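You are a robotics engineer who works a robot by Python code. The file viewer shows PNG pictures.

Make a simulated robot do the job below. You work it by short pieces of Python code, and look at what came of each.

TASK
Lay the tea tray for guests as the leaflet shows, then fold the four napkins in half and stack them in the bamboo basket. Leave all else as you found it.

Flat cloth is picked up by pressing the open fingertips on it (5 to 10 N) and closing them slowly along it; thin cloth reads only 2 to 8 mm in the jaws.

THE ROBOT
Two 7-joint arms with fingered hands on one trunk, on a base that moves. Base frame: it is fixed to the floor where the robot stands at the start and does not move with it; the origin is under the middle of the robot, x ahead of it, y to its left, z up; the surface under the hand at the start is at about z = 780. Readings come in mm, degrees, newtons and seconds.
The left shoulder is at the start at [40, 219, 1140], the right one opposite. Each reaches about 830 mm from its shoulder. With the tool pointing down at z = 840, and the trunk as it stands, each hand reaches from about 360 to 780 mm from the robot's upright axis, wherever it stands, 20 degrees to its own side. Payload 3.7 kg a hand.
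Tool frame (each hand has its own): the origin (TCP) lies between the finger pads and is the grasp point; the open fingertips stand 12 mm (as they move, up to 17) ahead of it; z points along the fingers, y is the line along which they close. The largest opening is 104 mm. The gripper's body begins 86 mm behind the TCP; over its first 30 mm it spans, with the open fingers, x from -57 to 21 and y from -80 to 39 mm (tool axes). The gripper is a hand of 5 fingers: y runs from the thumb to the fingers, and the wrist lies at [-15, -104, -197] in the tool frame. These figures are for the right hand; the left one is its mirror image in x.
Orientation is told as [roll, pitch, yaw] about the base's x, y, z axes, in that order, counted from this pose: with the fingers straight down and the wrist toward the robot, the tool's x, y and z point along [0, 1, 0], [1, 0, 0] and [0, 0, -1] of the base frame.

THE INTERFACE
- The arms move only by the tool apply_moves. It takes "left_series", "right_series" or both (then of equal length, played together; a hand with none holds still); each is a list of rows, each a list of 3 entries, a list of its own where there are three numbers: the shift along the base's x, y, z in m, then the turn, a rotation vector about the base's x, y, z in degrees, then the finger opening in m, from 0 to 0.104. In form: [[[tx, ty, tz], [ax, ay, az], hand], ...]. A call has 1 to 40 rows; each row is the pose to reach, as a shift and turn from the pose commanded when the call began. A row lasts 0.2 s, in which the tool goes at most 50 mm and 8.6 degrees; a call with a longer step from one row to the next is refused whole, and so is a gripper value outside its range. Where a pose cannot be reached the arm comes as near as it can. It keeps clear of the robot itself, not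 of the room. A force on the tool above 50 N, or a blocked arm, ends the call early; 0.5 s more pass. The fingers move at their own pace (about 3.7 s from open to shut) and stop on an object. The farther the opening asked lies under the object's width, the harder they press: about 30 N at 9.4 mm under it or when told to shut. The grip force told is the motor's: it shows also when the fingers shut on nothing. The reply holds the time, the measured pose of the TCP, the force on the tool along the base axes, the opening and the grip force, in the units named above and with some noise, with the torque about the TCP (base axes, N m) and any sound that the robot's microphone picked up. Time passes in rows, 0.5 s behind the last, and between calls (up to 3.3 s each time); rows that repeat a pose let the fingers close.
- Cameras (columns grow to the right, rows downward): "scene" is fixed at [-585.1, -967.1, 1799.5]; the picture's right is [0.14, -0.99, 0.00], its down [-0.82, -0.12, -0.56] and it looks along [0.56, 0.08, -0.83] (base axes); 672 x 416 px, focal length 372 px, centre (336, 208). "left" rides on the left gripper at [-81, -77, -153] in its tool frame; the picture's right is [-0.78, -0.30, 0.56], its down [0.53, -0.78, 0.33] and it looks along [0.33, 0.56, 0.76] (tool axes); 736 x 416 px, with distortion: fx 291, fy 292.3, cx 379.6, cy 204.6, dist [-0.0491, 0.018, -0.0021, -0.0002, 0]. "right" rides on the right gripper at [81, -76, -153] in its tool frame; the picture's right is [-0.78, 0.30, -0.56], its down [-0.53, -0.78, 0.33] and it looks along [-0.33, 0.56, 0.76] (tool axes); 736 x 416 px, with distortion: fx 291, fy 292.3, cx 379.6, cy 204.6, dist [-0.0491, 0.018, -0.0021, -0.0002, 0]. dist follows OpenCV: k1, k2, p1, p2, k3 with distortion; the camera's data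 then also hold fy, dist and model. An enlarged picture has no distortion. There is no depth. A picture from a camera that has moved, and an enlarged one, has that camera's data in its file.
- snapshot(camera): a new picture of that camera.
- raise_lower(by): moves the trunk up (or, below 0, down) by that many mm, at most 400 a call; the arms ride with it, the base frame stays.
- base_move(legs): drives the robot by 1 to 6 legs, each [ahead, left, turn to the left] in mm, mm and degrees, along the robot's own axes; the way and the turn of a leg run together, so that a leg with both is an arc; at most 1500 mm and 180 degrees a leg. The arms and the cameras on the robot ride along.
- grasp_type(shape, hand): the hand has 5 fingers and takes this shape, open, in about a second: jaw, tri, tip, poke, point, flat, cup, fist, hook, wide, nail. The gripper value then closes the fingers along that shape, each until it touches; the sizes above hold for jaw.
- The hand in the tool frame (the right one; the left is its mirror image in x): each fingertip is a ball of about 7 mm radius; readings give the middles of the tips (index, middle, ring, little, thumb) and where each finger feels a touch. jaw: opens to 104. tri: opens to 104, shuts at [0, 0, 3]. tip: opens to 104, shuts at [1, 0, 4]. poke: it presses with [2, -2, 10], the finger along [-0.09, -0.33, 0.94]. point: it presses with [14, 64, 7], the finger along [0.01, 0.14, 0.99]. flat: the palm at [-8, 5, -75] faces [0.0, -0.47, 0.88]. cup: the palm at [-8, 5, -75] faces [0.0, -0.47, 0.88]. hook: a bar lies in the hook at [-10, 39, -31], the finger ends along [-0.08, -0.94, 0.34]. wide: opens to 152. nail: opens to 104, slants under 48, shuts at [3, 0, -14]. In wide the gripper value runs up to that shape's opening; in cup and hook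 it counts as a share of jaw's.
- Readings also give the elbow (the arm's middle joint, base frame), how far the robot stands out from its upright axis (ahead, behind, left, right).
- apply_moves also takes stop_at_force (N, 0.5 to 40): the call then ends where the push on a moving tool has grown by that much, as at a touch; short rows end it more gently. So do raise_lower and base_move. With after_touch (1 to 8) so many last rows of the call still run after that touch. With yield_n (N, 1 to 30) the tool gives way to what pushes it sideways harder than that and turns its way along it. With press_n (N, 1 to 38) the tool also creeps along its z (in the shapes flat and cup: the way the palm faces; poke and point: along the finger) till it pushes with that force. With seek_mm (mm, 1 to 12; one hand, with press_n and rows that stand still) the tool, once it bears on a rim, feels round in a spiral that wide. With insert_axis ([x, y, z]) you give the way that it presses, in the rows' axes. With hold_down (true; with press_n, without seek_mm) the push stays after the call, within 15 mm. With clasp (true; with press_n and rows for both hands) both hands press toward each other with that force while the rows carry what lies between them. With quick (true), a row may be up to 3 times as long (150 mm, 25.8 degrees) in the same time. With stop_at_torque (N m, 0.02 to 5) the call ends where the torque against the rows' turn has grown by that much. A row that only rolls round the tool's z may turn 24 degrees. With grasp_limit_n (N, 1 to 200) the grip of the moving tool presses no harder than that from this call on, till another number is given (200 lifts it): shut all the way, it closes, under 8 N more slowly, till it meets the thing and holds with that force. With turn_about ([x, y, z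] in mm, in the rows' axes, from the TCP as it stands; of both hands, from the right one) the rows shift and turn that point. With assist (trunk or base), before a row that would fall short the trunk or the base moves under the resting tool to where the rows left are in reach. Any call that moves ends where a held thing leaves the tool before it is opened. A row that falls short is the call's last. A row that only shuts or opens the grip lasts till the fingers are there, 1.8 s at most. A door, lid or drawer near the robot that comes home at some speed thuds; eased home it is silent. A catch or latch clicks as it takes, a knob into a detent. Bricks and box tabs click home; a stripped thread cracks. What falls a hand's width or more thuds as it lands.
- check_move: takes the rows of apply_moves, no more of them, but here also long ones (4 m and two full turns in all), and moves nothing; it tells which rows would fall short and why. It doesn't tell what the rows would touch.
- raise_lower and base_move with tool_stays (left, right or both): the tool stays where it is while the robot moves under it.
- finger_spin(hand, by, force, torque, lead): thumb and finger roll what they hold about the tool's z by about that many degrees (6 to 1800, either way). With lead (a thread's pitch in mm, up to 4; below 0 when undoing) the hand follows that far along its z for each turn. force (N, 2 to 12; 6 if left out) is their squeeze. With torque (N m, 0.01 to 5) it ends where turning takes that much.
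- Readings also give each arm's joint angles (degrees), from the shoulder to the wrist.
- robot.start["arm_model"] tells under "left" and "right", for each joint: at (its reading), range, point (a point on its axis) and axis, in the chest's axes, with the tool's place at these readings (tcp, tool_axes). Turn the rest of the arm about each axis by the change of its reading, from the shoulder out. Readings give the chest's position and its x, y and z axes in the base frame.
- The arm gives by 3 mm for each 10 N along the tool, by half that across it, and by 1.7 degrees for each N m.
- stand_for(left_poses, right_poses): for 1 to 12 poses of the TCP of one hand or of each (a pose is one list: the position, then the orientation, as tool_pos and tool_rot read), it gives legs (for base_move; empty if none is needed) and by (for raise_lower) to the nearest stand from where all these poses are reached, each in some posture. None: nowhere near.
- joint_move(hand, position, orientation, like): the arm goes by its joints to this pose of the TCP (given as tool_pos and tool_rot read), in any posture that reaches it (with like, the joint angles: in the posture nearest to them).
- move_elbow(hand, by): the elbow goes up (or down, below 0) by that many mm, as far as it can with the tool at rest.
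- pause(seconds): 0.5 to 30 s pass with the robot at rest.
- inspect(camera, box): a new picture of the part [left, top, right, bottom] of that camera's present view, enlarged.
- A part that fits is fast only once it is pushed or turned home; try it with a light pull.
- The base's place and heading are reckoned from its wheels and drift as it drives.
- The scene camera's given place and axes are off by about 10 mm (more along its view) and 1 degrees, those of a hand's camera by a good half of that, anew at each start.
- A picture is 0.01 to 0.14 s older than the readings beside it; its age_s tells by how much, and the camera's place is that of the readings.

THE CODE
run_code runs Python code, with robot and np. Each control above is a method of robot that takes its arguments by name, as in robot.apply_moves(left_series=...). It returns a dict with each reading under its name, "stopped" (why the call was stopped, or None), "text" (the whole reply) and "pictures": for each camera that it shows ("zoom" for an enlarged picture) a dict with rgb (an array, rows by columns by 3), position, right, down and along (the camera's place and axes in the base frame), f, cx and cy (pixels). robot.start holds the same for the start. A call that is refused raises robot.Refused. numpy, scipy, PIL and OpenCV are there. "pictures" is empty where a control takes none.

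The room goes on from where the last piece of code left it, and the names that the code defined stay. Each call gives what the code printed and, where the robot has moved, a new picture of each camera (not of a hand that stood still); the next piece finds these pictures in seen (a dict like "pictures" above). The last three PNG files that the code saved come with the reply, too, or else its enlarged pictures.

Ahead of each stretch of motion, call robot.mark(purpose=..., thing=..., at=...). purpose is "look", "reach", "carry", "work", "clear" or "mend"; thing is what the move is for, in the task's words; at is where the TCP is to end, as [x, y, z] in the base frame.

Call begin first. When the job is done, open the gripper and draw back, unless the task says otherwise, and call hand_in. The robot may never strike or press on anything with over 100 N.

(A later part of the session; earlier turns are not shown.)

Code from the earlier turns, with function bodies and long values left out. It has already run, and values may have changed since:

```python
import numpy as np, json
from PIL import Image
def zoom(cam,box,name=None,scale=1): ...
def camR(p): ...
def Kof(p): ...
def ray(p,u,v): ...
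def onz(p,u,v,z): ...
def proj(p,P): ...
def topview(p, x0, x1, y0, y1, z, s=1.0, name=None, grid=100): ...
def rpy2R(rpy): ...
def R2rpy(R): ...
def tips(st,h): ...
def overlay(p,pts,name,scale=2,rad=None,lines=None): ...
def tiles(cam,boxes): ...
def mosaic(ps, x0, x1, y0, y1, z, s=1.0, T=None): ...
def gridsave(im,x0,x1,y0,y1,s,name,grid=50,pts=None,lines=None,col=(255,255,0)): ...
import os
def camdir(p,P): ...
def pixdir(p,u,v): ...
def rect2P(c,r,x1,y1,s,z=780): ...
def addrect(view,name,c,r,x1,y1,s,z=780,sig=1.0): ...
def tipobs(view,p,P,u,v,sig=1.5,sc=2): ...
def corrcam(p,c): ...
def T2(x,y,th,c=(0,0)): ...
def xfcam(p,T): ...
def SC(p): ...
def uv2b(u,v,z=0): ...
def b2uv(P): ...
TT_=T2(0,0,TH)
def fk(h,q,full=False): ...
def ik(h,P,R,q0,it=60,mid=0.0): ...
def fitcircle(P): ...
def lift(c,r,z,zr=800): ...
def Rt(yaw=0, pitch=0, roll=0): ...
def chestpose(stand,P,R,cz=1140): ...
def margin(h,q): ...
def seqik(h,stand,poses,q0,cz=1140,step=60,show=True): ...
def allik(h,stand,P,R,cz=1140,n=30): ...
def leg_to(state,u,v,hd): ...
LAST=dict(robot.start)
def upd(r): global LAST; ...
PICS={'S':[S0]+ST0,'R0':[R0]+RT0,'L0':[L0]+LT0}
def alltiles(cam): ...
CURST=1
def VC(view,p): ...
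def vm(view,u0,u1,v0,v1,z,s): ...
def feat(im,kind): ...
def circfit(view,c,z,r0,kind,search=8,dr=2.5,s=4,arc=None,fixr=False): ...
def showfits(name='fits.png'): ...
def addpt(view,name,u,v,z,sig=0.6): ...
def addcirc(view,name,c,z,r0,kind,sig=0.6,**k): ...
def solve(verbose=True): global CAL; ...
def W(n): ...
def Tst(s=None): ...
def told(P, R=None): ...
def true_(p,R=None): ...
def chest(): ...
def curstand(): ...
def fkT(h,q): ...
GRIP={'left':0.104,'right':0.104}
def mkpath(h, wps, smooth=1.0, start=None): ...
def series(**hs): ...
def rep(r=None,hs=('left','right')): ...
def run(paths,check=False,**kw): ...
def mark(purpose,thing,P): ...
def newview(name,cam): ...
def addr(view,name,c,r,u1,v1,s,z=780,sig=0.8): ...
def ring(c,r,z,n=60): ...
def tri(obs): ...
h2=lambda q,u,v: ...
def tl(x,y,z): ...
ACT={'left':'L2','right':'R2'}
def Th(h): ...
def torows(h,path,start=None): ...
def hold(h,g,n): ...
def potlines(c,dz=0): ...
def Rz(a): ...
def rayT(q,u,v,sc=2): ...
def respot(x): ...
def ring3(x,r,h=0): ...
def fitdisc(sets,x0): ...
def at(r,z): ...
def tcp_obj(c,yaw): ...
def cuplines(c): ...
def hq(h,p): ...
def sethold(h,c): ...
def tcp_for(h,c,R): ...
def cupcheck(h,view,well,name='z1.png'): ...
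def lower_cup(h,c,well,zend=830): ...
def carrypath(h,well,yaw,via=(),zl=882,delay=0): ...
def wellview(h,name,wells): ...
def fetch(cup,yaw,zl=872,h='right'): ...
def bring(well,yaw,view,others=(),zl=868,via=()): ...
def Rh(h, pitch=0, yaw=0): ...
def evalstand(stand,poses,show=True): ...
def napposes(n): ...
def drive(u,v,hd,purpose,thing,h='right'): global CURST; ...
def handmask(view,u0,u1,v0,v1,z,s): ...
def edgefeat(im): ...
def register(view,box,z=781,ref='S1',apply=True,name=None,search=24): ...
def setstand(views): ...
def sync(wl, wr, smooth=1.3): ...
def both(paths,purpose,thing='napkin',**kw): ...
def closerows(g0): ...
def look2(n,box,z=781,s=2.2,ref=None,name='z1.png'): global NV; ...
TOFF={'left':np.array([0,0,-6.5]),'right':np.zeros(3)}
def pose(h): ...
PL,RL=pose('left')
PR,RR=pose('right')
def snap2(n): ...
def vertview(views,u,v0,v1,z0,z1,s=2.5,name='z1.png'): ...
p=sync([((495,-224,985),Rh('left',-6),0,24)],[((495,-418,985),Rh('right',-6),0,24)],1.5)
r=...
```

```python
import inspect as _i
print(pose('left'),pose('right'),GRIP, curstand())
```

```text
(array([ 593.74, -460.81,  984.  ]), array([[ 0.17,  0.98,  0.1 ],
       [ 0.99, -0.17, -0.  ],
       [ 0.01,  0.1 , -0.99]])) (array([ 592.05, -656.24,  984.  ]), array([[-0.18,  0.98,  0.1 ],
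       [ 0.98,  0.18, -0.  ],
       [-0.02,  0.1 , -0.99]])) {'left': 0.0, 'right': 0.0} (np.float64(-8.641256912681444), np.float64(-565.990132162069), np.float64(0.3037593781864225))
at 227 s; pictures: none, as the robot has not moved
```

```python
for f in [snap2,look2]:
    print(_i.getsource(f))
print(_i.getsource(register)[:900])
snap2('32')
p=robot.snapshot(camera='scene')['pictures']['scene']
Image.fromarray(np.vstack([PICS['L32'][0]['rgb'],PICS['R32'][0]['rgb']])).save('z2.png')
Image.fromarray(p['rgb']).resize((1344,832)).save('z3.png')
ims=[]
for v in ['L32','R32','S1']:
    a=vm(v,480,830,-800,-350,828,1.3); gridsave(a,480,830,-800,-350,1.3,'a.png'); ims.append(np.array(Image.open('a.png')))
os.remove('a.png'); Image.fromarray(np.hstack(ims)).save('z1.png')
```

```text
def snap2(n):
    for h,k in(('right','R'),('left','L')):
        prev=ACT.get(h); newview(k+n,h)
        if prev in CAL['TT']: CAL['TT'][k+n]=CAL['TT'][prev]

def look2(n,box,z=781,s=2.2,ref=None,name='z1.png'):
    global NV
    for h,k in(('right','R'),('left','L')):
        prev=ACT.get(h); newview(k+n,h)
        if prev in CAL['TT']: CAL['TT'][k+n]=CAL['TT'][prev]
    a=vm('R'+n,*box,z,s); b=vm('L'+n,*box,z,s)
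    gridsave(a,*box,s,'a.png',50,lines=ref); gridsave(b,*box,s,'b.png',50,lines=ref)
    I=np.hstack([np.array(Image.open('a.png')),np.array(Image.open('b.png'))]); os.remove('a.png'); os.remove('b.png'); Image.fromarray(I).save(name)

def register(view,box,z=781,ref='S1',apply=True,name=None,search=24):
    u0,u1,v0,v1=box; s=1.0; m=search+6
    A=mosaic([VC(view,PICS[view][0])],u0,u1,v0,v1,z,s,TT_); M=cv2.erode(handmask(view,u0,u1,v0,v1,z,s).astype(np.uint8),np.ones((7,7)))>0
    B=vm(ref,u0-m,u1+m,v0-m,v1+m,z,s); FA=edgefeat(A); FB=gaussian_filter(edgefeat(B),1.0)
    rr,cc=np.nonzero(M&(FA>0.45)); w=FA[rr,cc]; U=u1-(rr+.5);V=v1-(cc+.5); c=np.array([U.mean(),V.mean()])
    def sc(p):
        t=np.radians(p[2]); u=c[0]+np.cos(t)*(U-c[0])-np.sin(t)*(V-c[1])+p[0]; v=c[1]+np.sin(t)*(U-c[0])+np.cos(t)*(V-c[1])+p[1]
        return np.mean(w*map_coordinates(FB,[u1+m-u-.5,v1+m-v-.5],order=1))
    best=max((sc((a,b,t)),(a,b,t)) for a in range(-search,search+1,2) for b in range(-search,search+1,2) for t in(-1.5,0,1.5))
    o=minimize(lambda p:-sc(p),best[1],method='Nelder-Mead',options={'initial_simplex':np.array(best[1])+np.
at 228 s; pictures: z2.png, z3.png, z1.png
```

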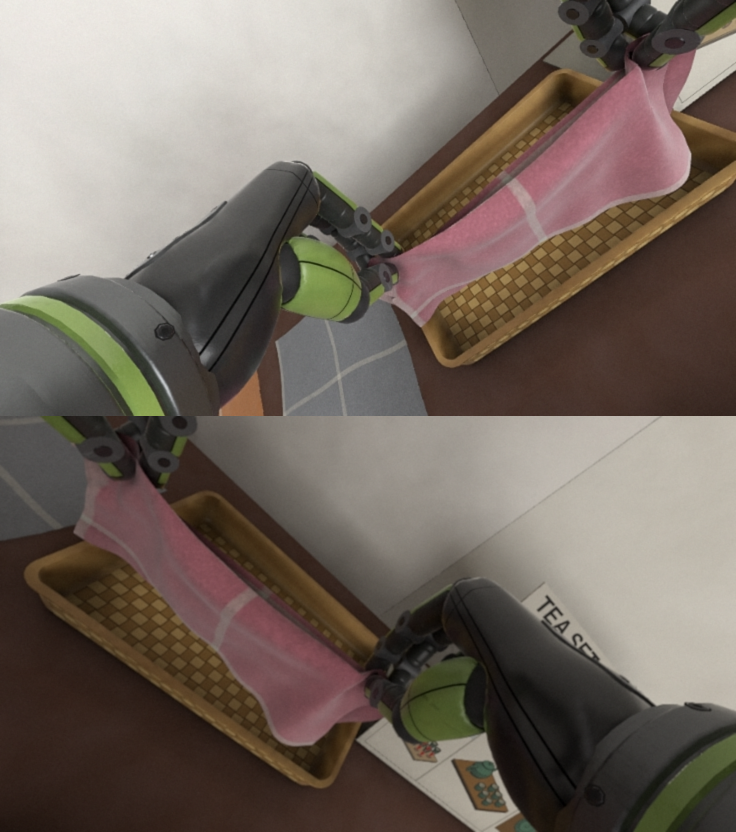

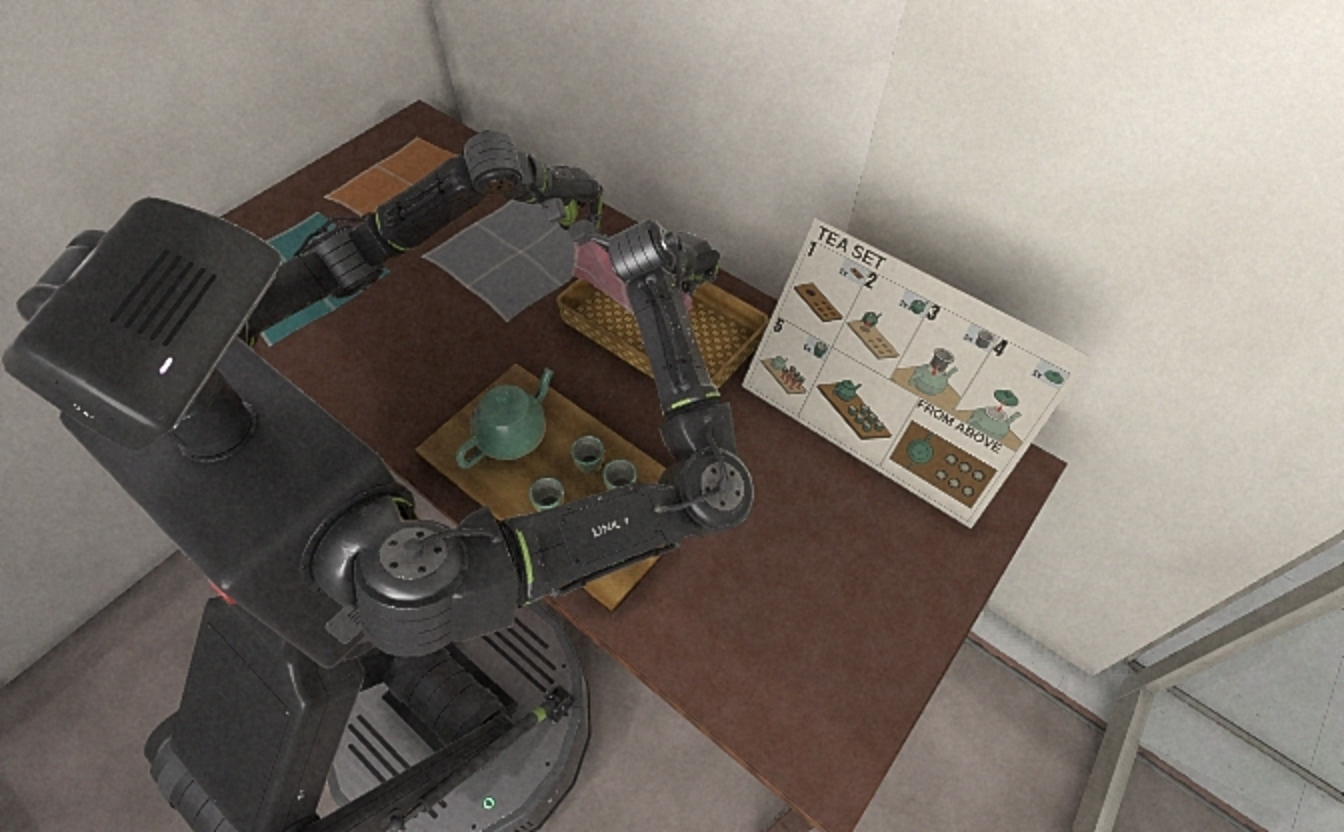

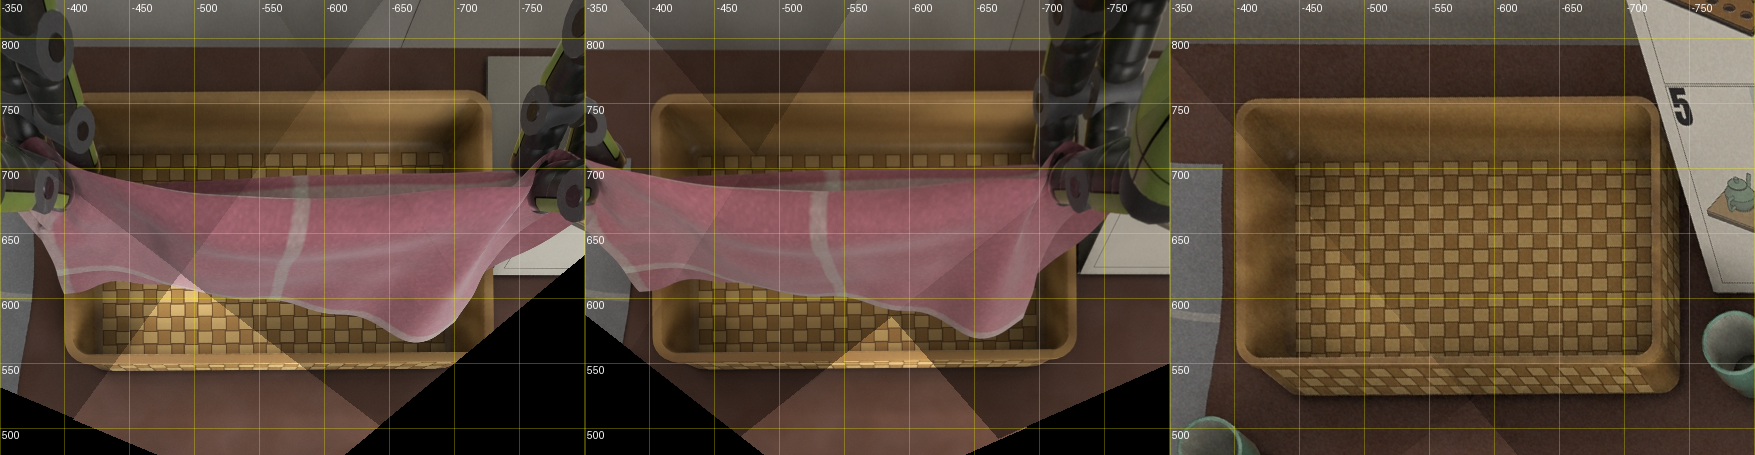

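```python
CAL['st'][CURST][:2]+=TT_[:2,:2]@np.array([-4.5,1.5])
print(pose('left')[0],pose('right')[0],curstand())
zoom('left',[360,30,720,340],'z1.png',1.6) 
zoom('right',[50,30,410,340],'z2.png',1.6)
```

```text
[ 589.24 -459.31  984.  ] [ 587.55 -654.74  984.  ] (np.float64(-13.141256912681444), np.float64(-564.490132162069), np.float64(0.3037593781864225))
at 228 s; pictures: z1.png, z2.png
```

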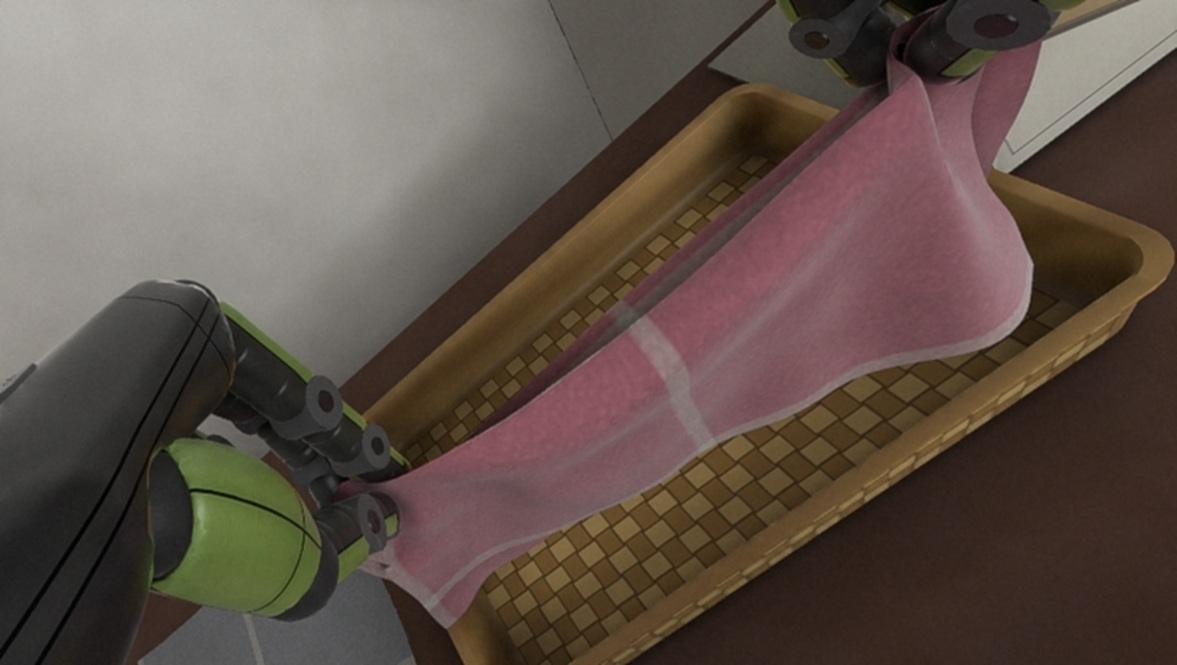

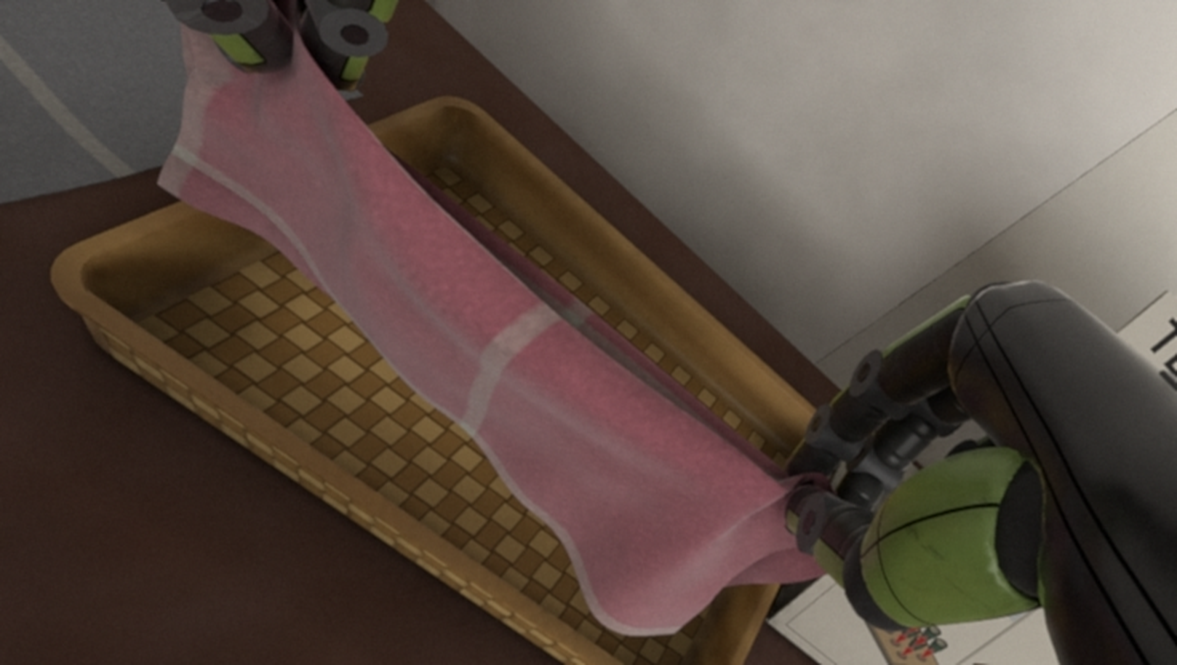

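```python
pl=zoom('left',[360,30,720,340]); pr=zoom('right',[50,30,410,340])
ql=VC('L32',pl); qr=VC('R32',pr)
def T3(a,b,s=1.6): return tri([(ql,a[0]/s,a[1]/s),(qr,b[0]/s,b[1]/s)])
for n,a,b in [('near mid',(708,450),(468,432)),('near-left corner',(428,607),(172,152)),('far-left corner',(446,629),(158,185)),('near-right corner',(1033,265),(680,630)),('flare',(1000,342),(602,622)),('crest mid',(640,322),(548,310)),('crest2 mid',(620,302),(580,303))]:
    print(n,np.round(T3(a,b),0))
```

```text
near mid [ 574. -554.  886.]
near-left corner [ 588. -421.  891.]
far-left corner [ 587. -412.  862.]
near-right corner [ 561. -666.  890.]
flare [ 545. -635.  900.]
crest mid [ 575. -556.  987.]
crest2 mid [ 591. -559.  976.]
at 228 s; pictures: 820_zoom.png, 821_zoom.png
```

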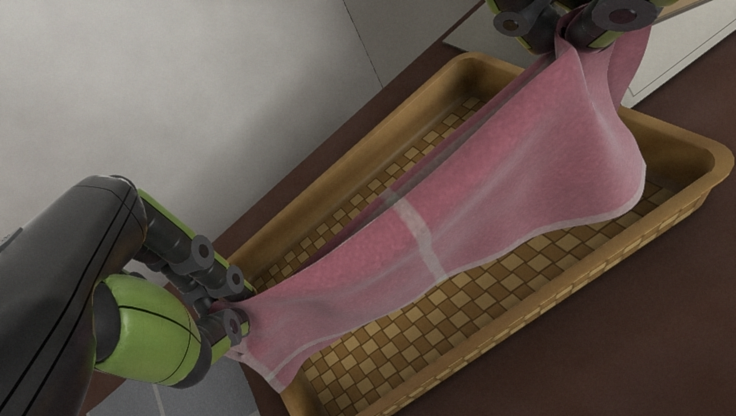

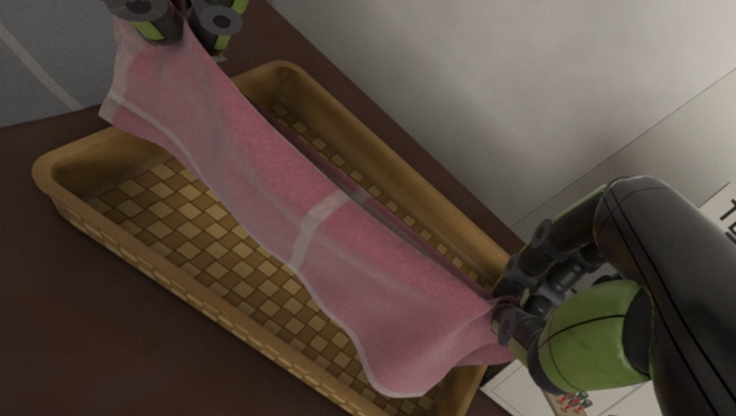

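```python
RL=Rh('left',-6);RR=Rh('right',-6)
L=[(591,-474,925),(585,-474,905),(600,-474,894),(586,-474,876),(603,-474,862)]
R_=[(606,-670,922),(598,-670,903),(589,-670,889),(595,-670,879),(613,-670,864)]
sp=[30,14,12,12,14]
P=sync([(p,RL,0,s) for p,s in zip(L,sp)],[(p,RR,0,s) for p,s in zip(R_,sp)],smooth=0.7)
print(len(P['left']))
r=both(P,'carry','pink napkin')
snap2('33')
zoom('left',[340,0,736,330],'z1.png',1.6); zoom('right',[0,0,420,330],'z2.png',1.6)
```

```text
11
left [ 602.3 -474.1  862. ] [ 0.9 -5.8 -9.9] F [ 0.2 -0.3 -0.6] T [ 0.02 -0.03  0.  ] w 0.0 gf 29.7 q [52, 19, -46, 86, 25, -75, 33]
right [ 612.8 -669.3  864.3] [-1.  -6.  10.2] F [-0.3  0.2 -0.2] T [ 0.01 -0.03 -0.02] w 5.5 gf 29.7 q [60, 26, -60, 84, 34, -68, 41]
  | left joints allow a turn about the tool's z of: [90.0, -100.0]
  | right joints allow a turn about the tool's z of: [100.0, -90.0]
elbows [ 270. -256.  964.] [ 283. -907. 1005.]
at 230 s; pictures: scene, right, left, z1.png, z2.png
```

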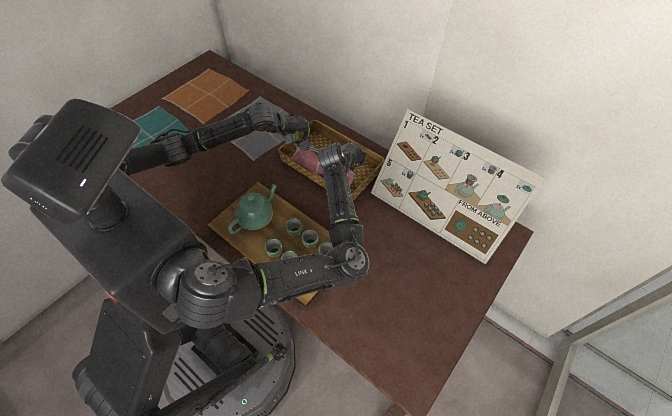

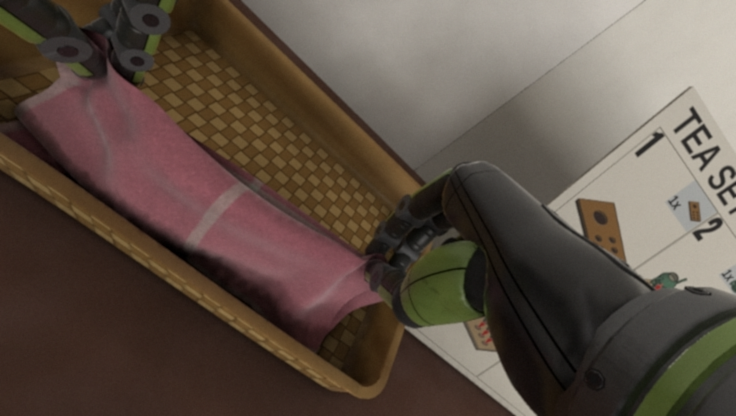

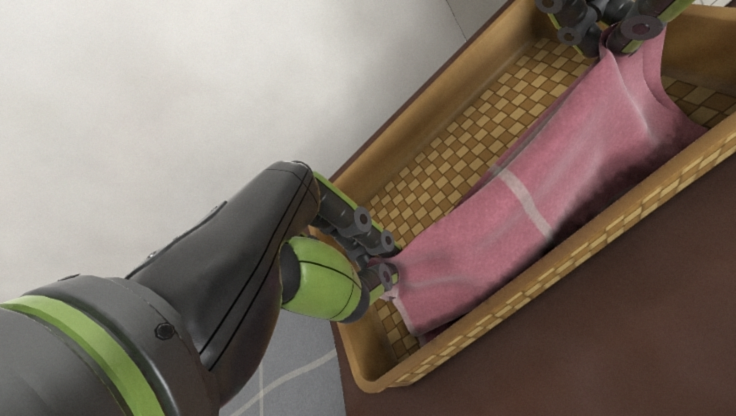

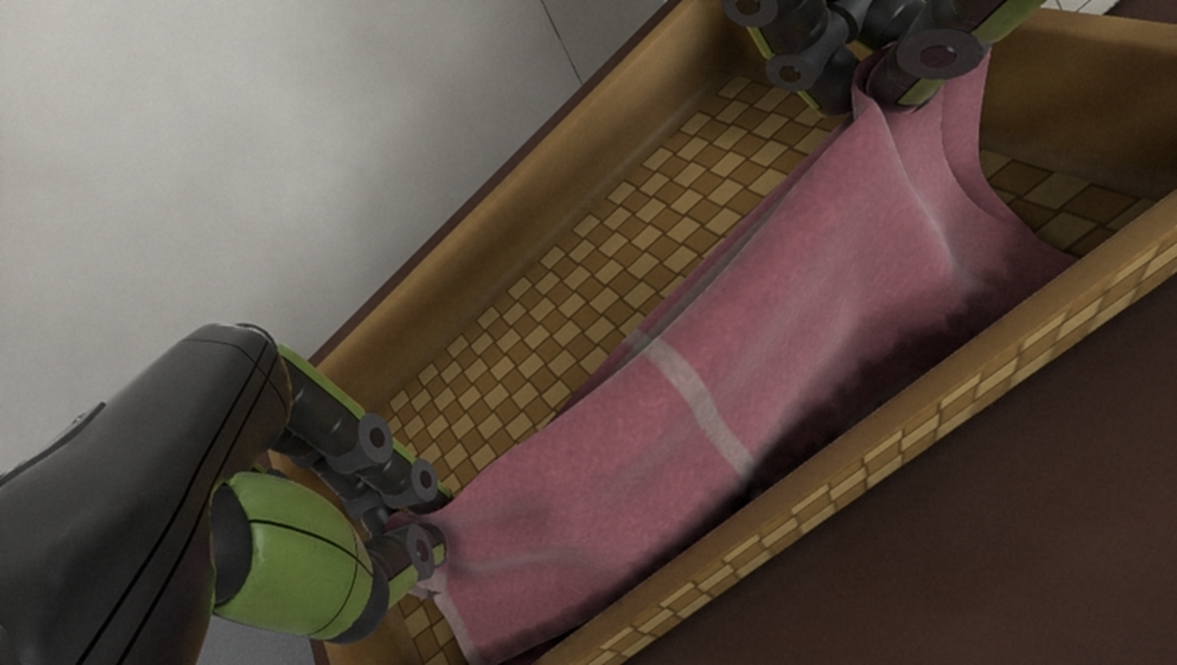

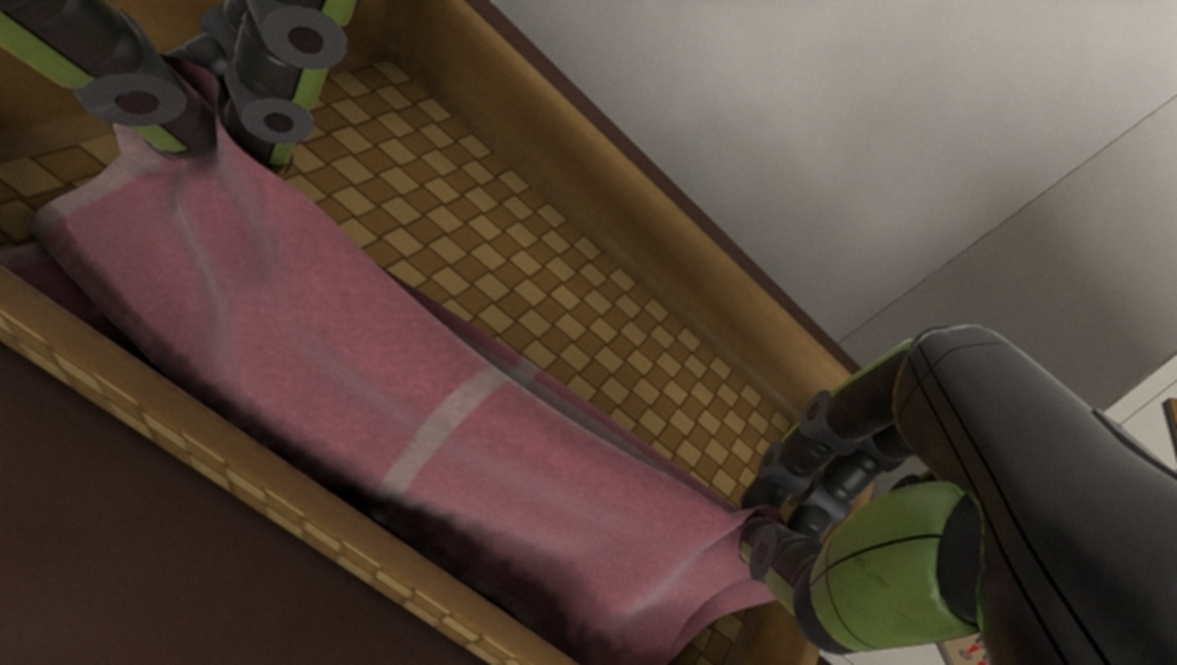

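```python
def zb(cam,box,name,scale=1.6,gam=0.55):
    p=robot.inspect(camera=cam,box=box)['pictures']['zoom']
    a=(255*(p['rgb']/255.)**gam).astype(np.uint8)
    Image.fromarray(a).resize((int(a.shape[1]*scale),int(a.shape[0]*scale)),Image.LANCZOS).save(name); return p
pl=zb('left',[360,230,520,370],'z1.png'); pr=zb('right',[0,50,200,230],'z2.png'); ps=zb('scene',[270,110,390,200],'z3.png')
```

```text
at 230 s; pictures: z1.png, z2.png, z3.png
```

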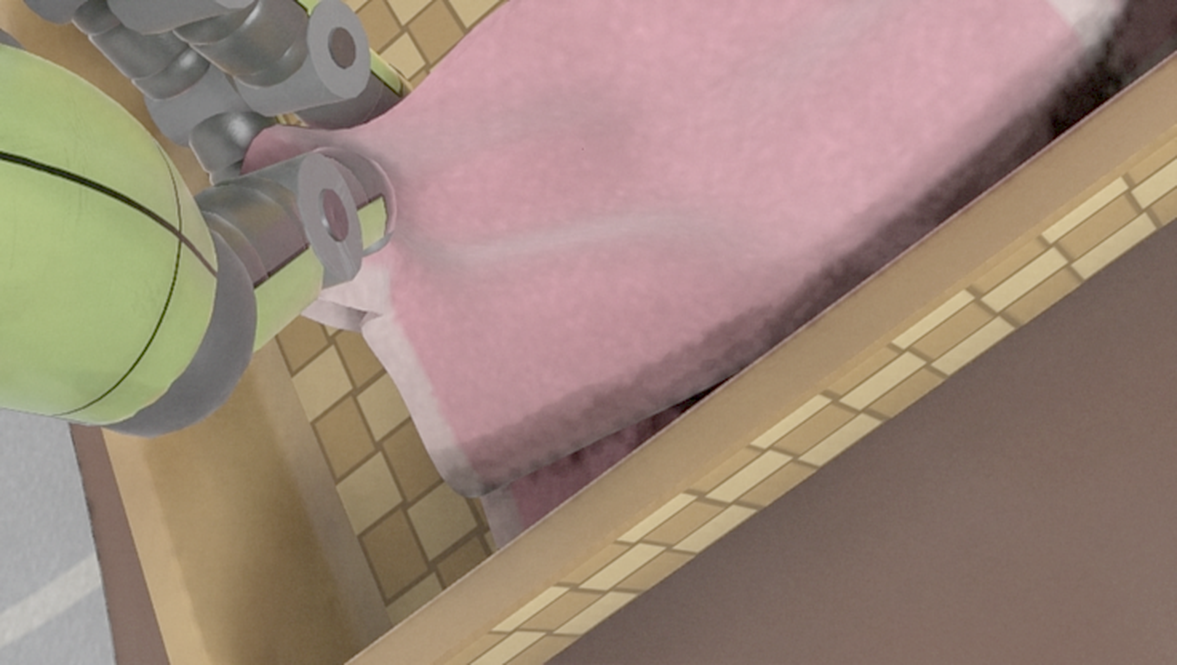

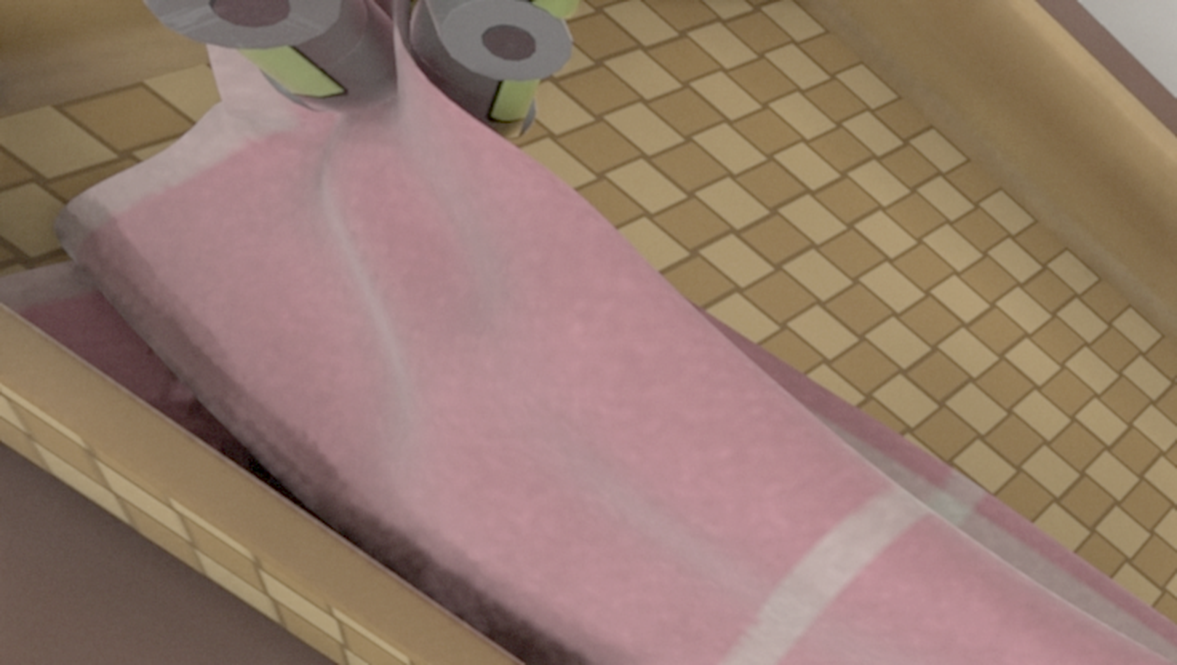

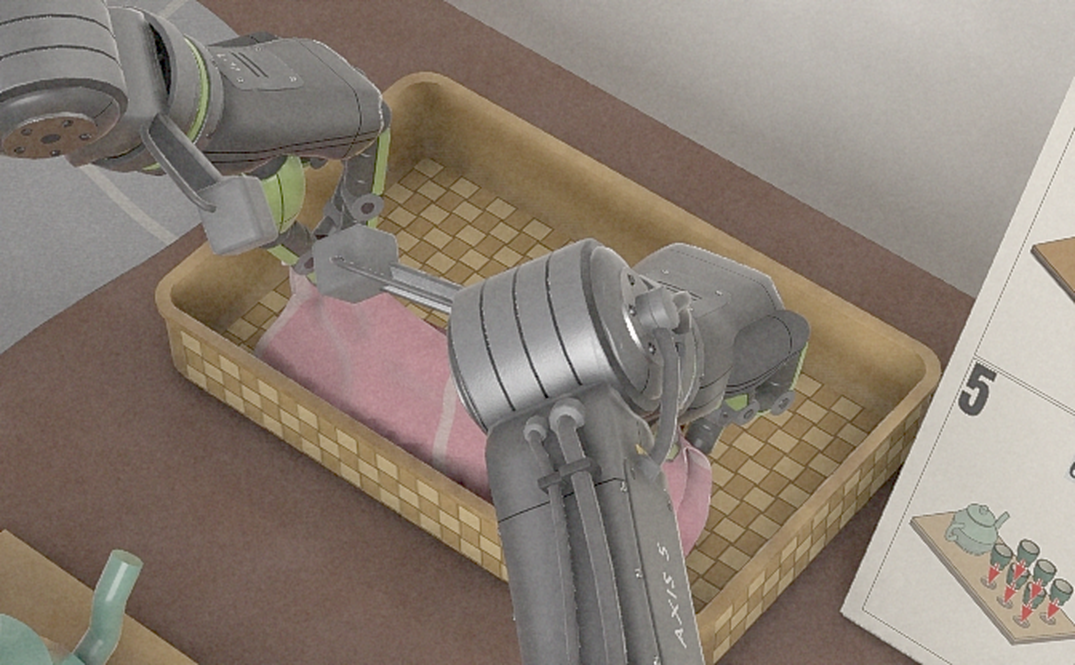

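```python
ql=VC('L33',pl); qr=VC('R33',pr)
print(T3((470,488),(60,225)), T3((487,497),(75,265)))
L=[(642,-474,862),(660,-474,846)]
R_=[(646,-670,862),(663,-670,846)]
P=sync([(p,RL,0,14) for p in L],[(p,RR,0,14) for p in R_],smooth=0.7)
r=both(P,'carry','pink napkin')
snap2('34')
pl=zb('left',[340,0,736,380],'z1.png',gam=0.7); pr=zb('right',[0,0,420,380],'z2.png',gam=0.7)
```

```text
[ 576.66 -443.82  794.93] [ 579.25 -438.38  777.18]
left [ 659.8 -474.   846.5] [  1.1  -6.2 -10. ] F [ 0.2 -0.3 -0.5] T [ 0.02 -0.03  0.01] w 0.0 gf 30.1 q [57, 13, -47, 67, 26, -65, 27]
right [ 662.8 -670.1  845.9] [-1.  -5.9 10. ] F [-0.1 -0.1 -0.1] T [0.03 0.01 0.01] w 5.5 gf 29.9 q [64, 20, -62, 67, 36, -59, 34]
  | left joints allow a turn about the tool's z of: [60.0, -70.0]
  | right joints allow a turn about the tool's z of: [70.0, -60.0]
elbows [ 291. -287.  983.] [ 302. -873. 1014.]
at 232 s; pictures: scene, right, left, z1.png, z2.png
```

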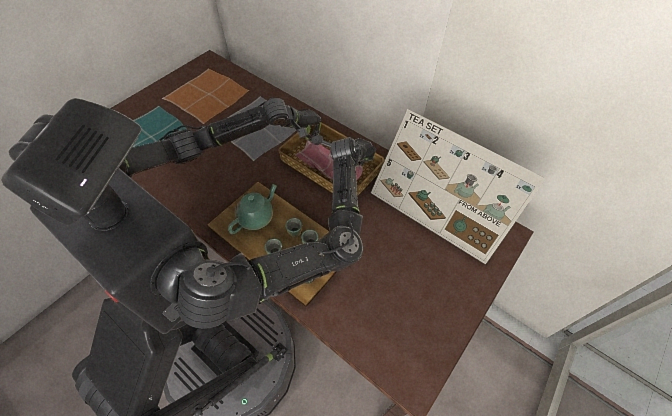

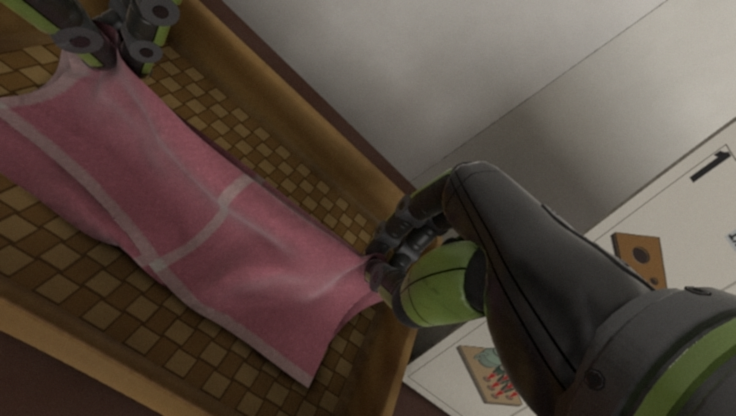

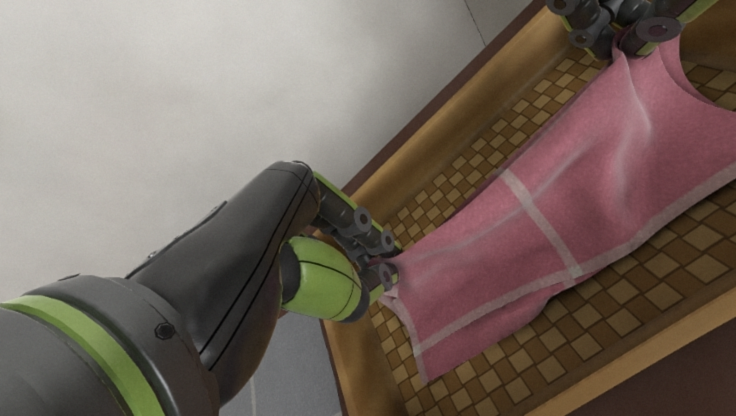

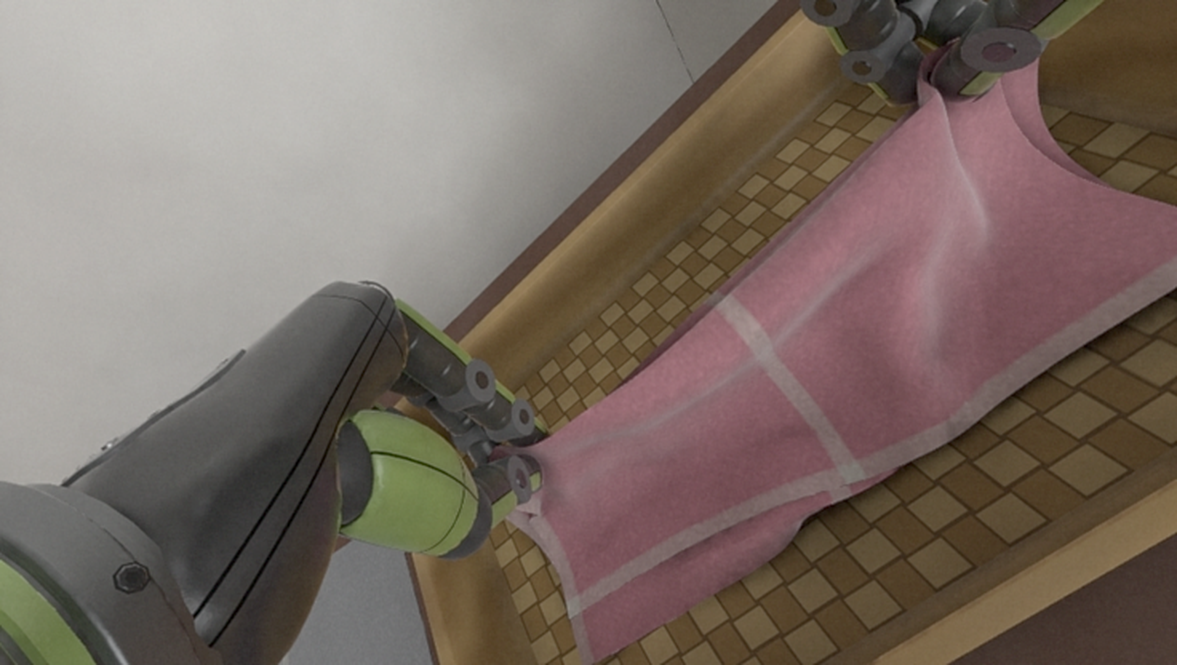

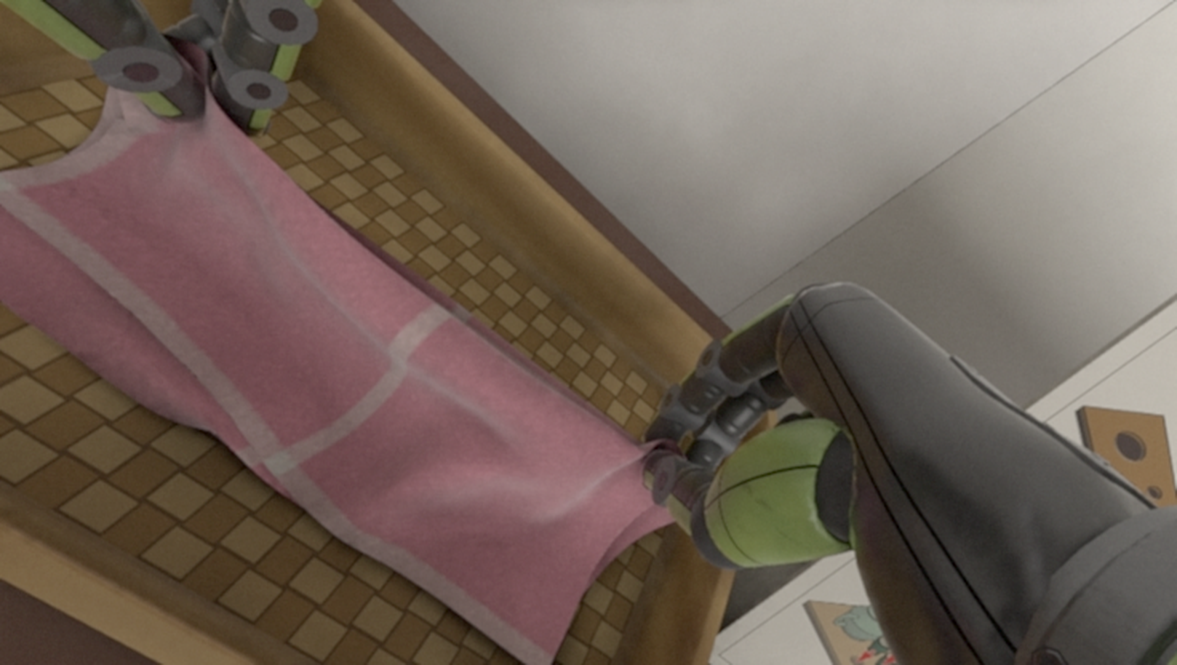

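```python
def rect2(n,box=(540,770,-740,-390),z=786,s=2.2,name='z1.png',gam=0.7,views=None):
    ims=[]
    for v in (views or ['L'+n,'R'+n]):
        a=vm(v,*box,z,s); a=(255*(a/255.)**gam).astype(np.uint8); gridsave(a,*box,s,'a.png'); ims.append(np.array(Image.open('a.png')))
    os.remove('a.png'); Image.fromarray(np.hstack(ims)).save(name)
rect2('34')
pl=zb('left',[440,230,640,380],'z2.png',gam=0.7); pr=zb('right',[30,170,230,320],'z3.png',gam=0.7)
```

```text
at 232 s; pictures: z1.png, z2.png, z3.png
```

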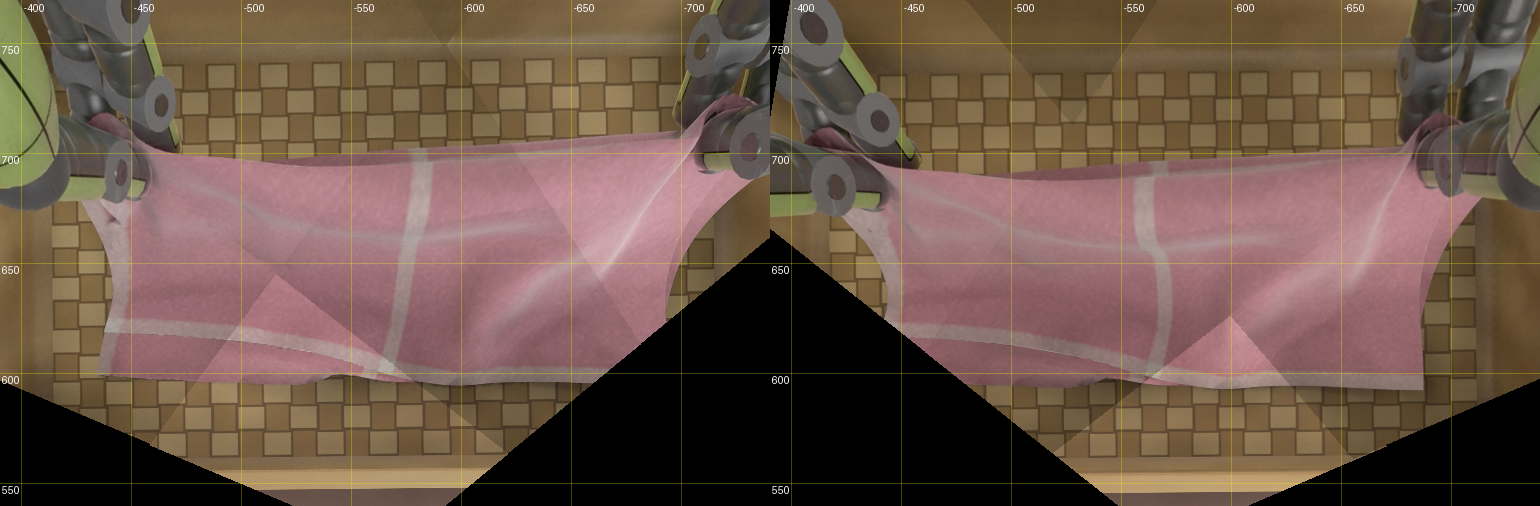

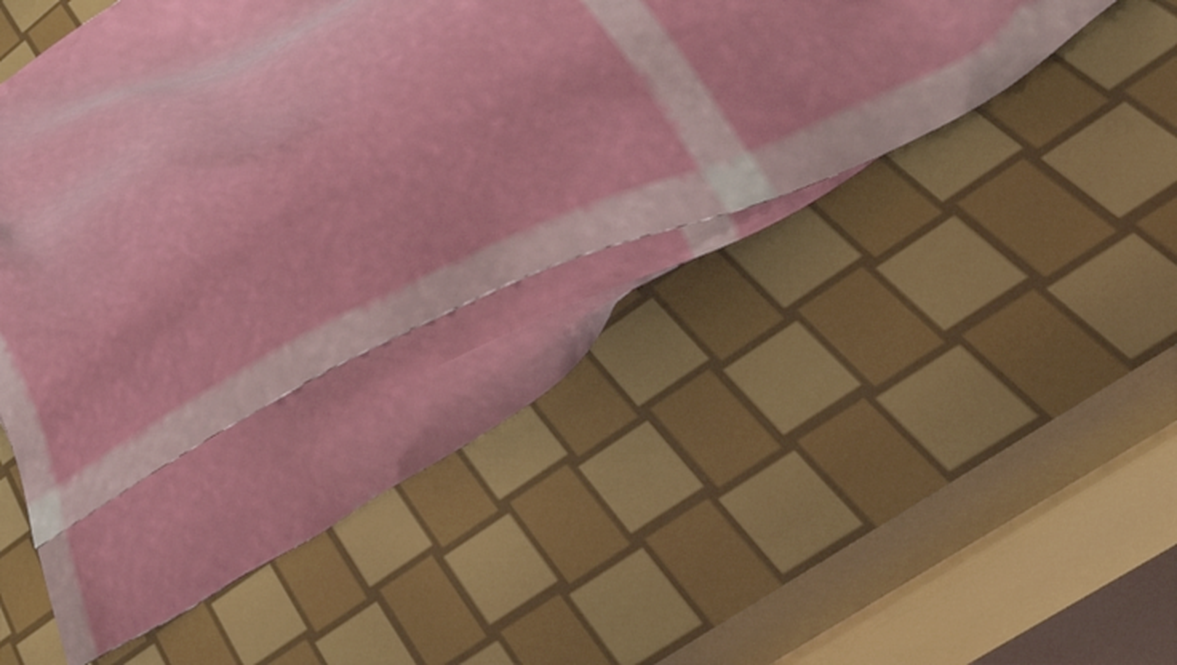

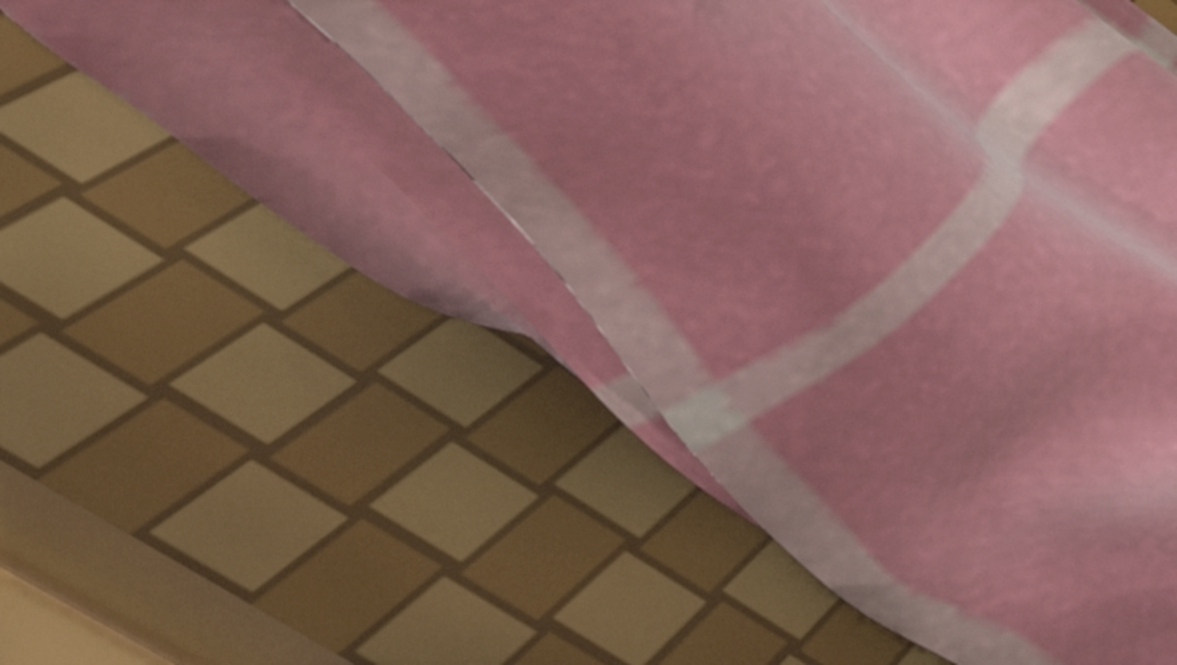

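```python
for h in('left','right'):
    print(h,[ (k,LAST[k]) for k in LAST if k.startswith(h+'_finger')])
    P,R=pose(h); print(np.round([R@np.array(t) for t in LAST[h+'_fingertips']],0) if not isinstance(LAST[h+'_fingertips'],(str,dict)) else '')
```

```text
left [('left_fingertips', [[-9.8, 3.6, 3.9], [9.2, 0.3, 3.1], [25.9, -5.4, -65.2], [37.8, -4.3, -69.6], [-2.2, -7.6, 2.6]])]
[[  2. -10.  -4.]
 [  2.   9.  -3.]
 [ -8.  26.  65.]
 [ -5.  38.  69.]
 [ -8.  -1.  -3.]]
right [('right_fingertips', [[6.0, 9.9, 2.5], [-10.8, 3.1, 0.7], [-25.3, -4.8, -65.0], [-36.3, -5.9, -69.3], [2.4, -4.3, 0.3]])]
[[  9.   8.  -2.]
 [  5. -10.  -0.]
 [ -7. -26.  65.]
 [ -7. -37.  69.]
 [ -5.   2.  -1.]]
at 232 s; pictures: none, as the robot has not moved
```

```python
L=[(679,-474,823),(689,-474,798)]
R_=[(679,-670,823),(686,-670,798)]
P=sync([(p,RL,0,15) for p in L],[(p,RR,0,15) for p in R_],smooth=0.7)
r=both(P,'carry','pink napkin',stop_at_force=6)
snap2('35'); rect2('35')
pl=zb('left',[340,0,736,380],'z2.png',gam=0.7); pr=zb('right',[0,0,420,380],'z3.png',gam=0.7)
```

```text
left [ 690.1 -473.9  798.6] [  1.1  -5.8 -10.2] F [-0.4 -0.6  1.6] T [ 0.04 -0.01  0.03] w 0.0 gf 30.1 q [59, 7, -47, 48, 26, -53, 21]
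right [ 686.6 -670.   798. ] [-1.  -5.9 10. ] F [-0.1  0.2  0. ] T [ 0.    0.   -0.01] w 5.5 gf 29.6 q [62, 14, -62, 52, 36, -50, 29]
  | left joints allow a turn about the tool's z of: [30.0, -50.0]
  | right joints allow a turn about the tool's z of: [60.0, -40.0]
elbows [ 301. -319.  989.] [ 305. -842. 1005.]
at 235 s; pictures: scene, right, left, z1.png, z2.png, z3.png
```

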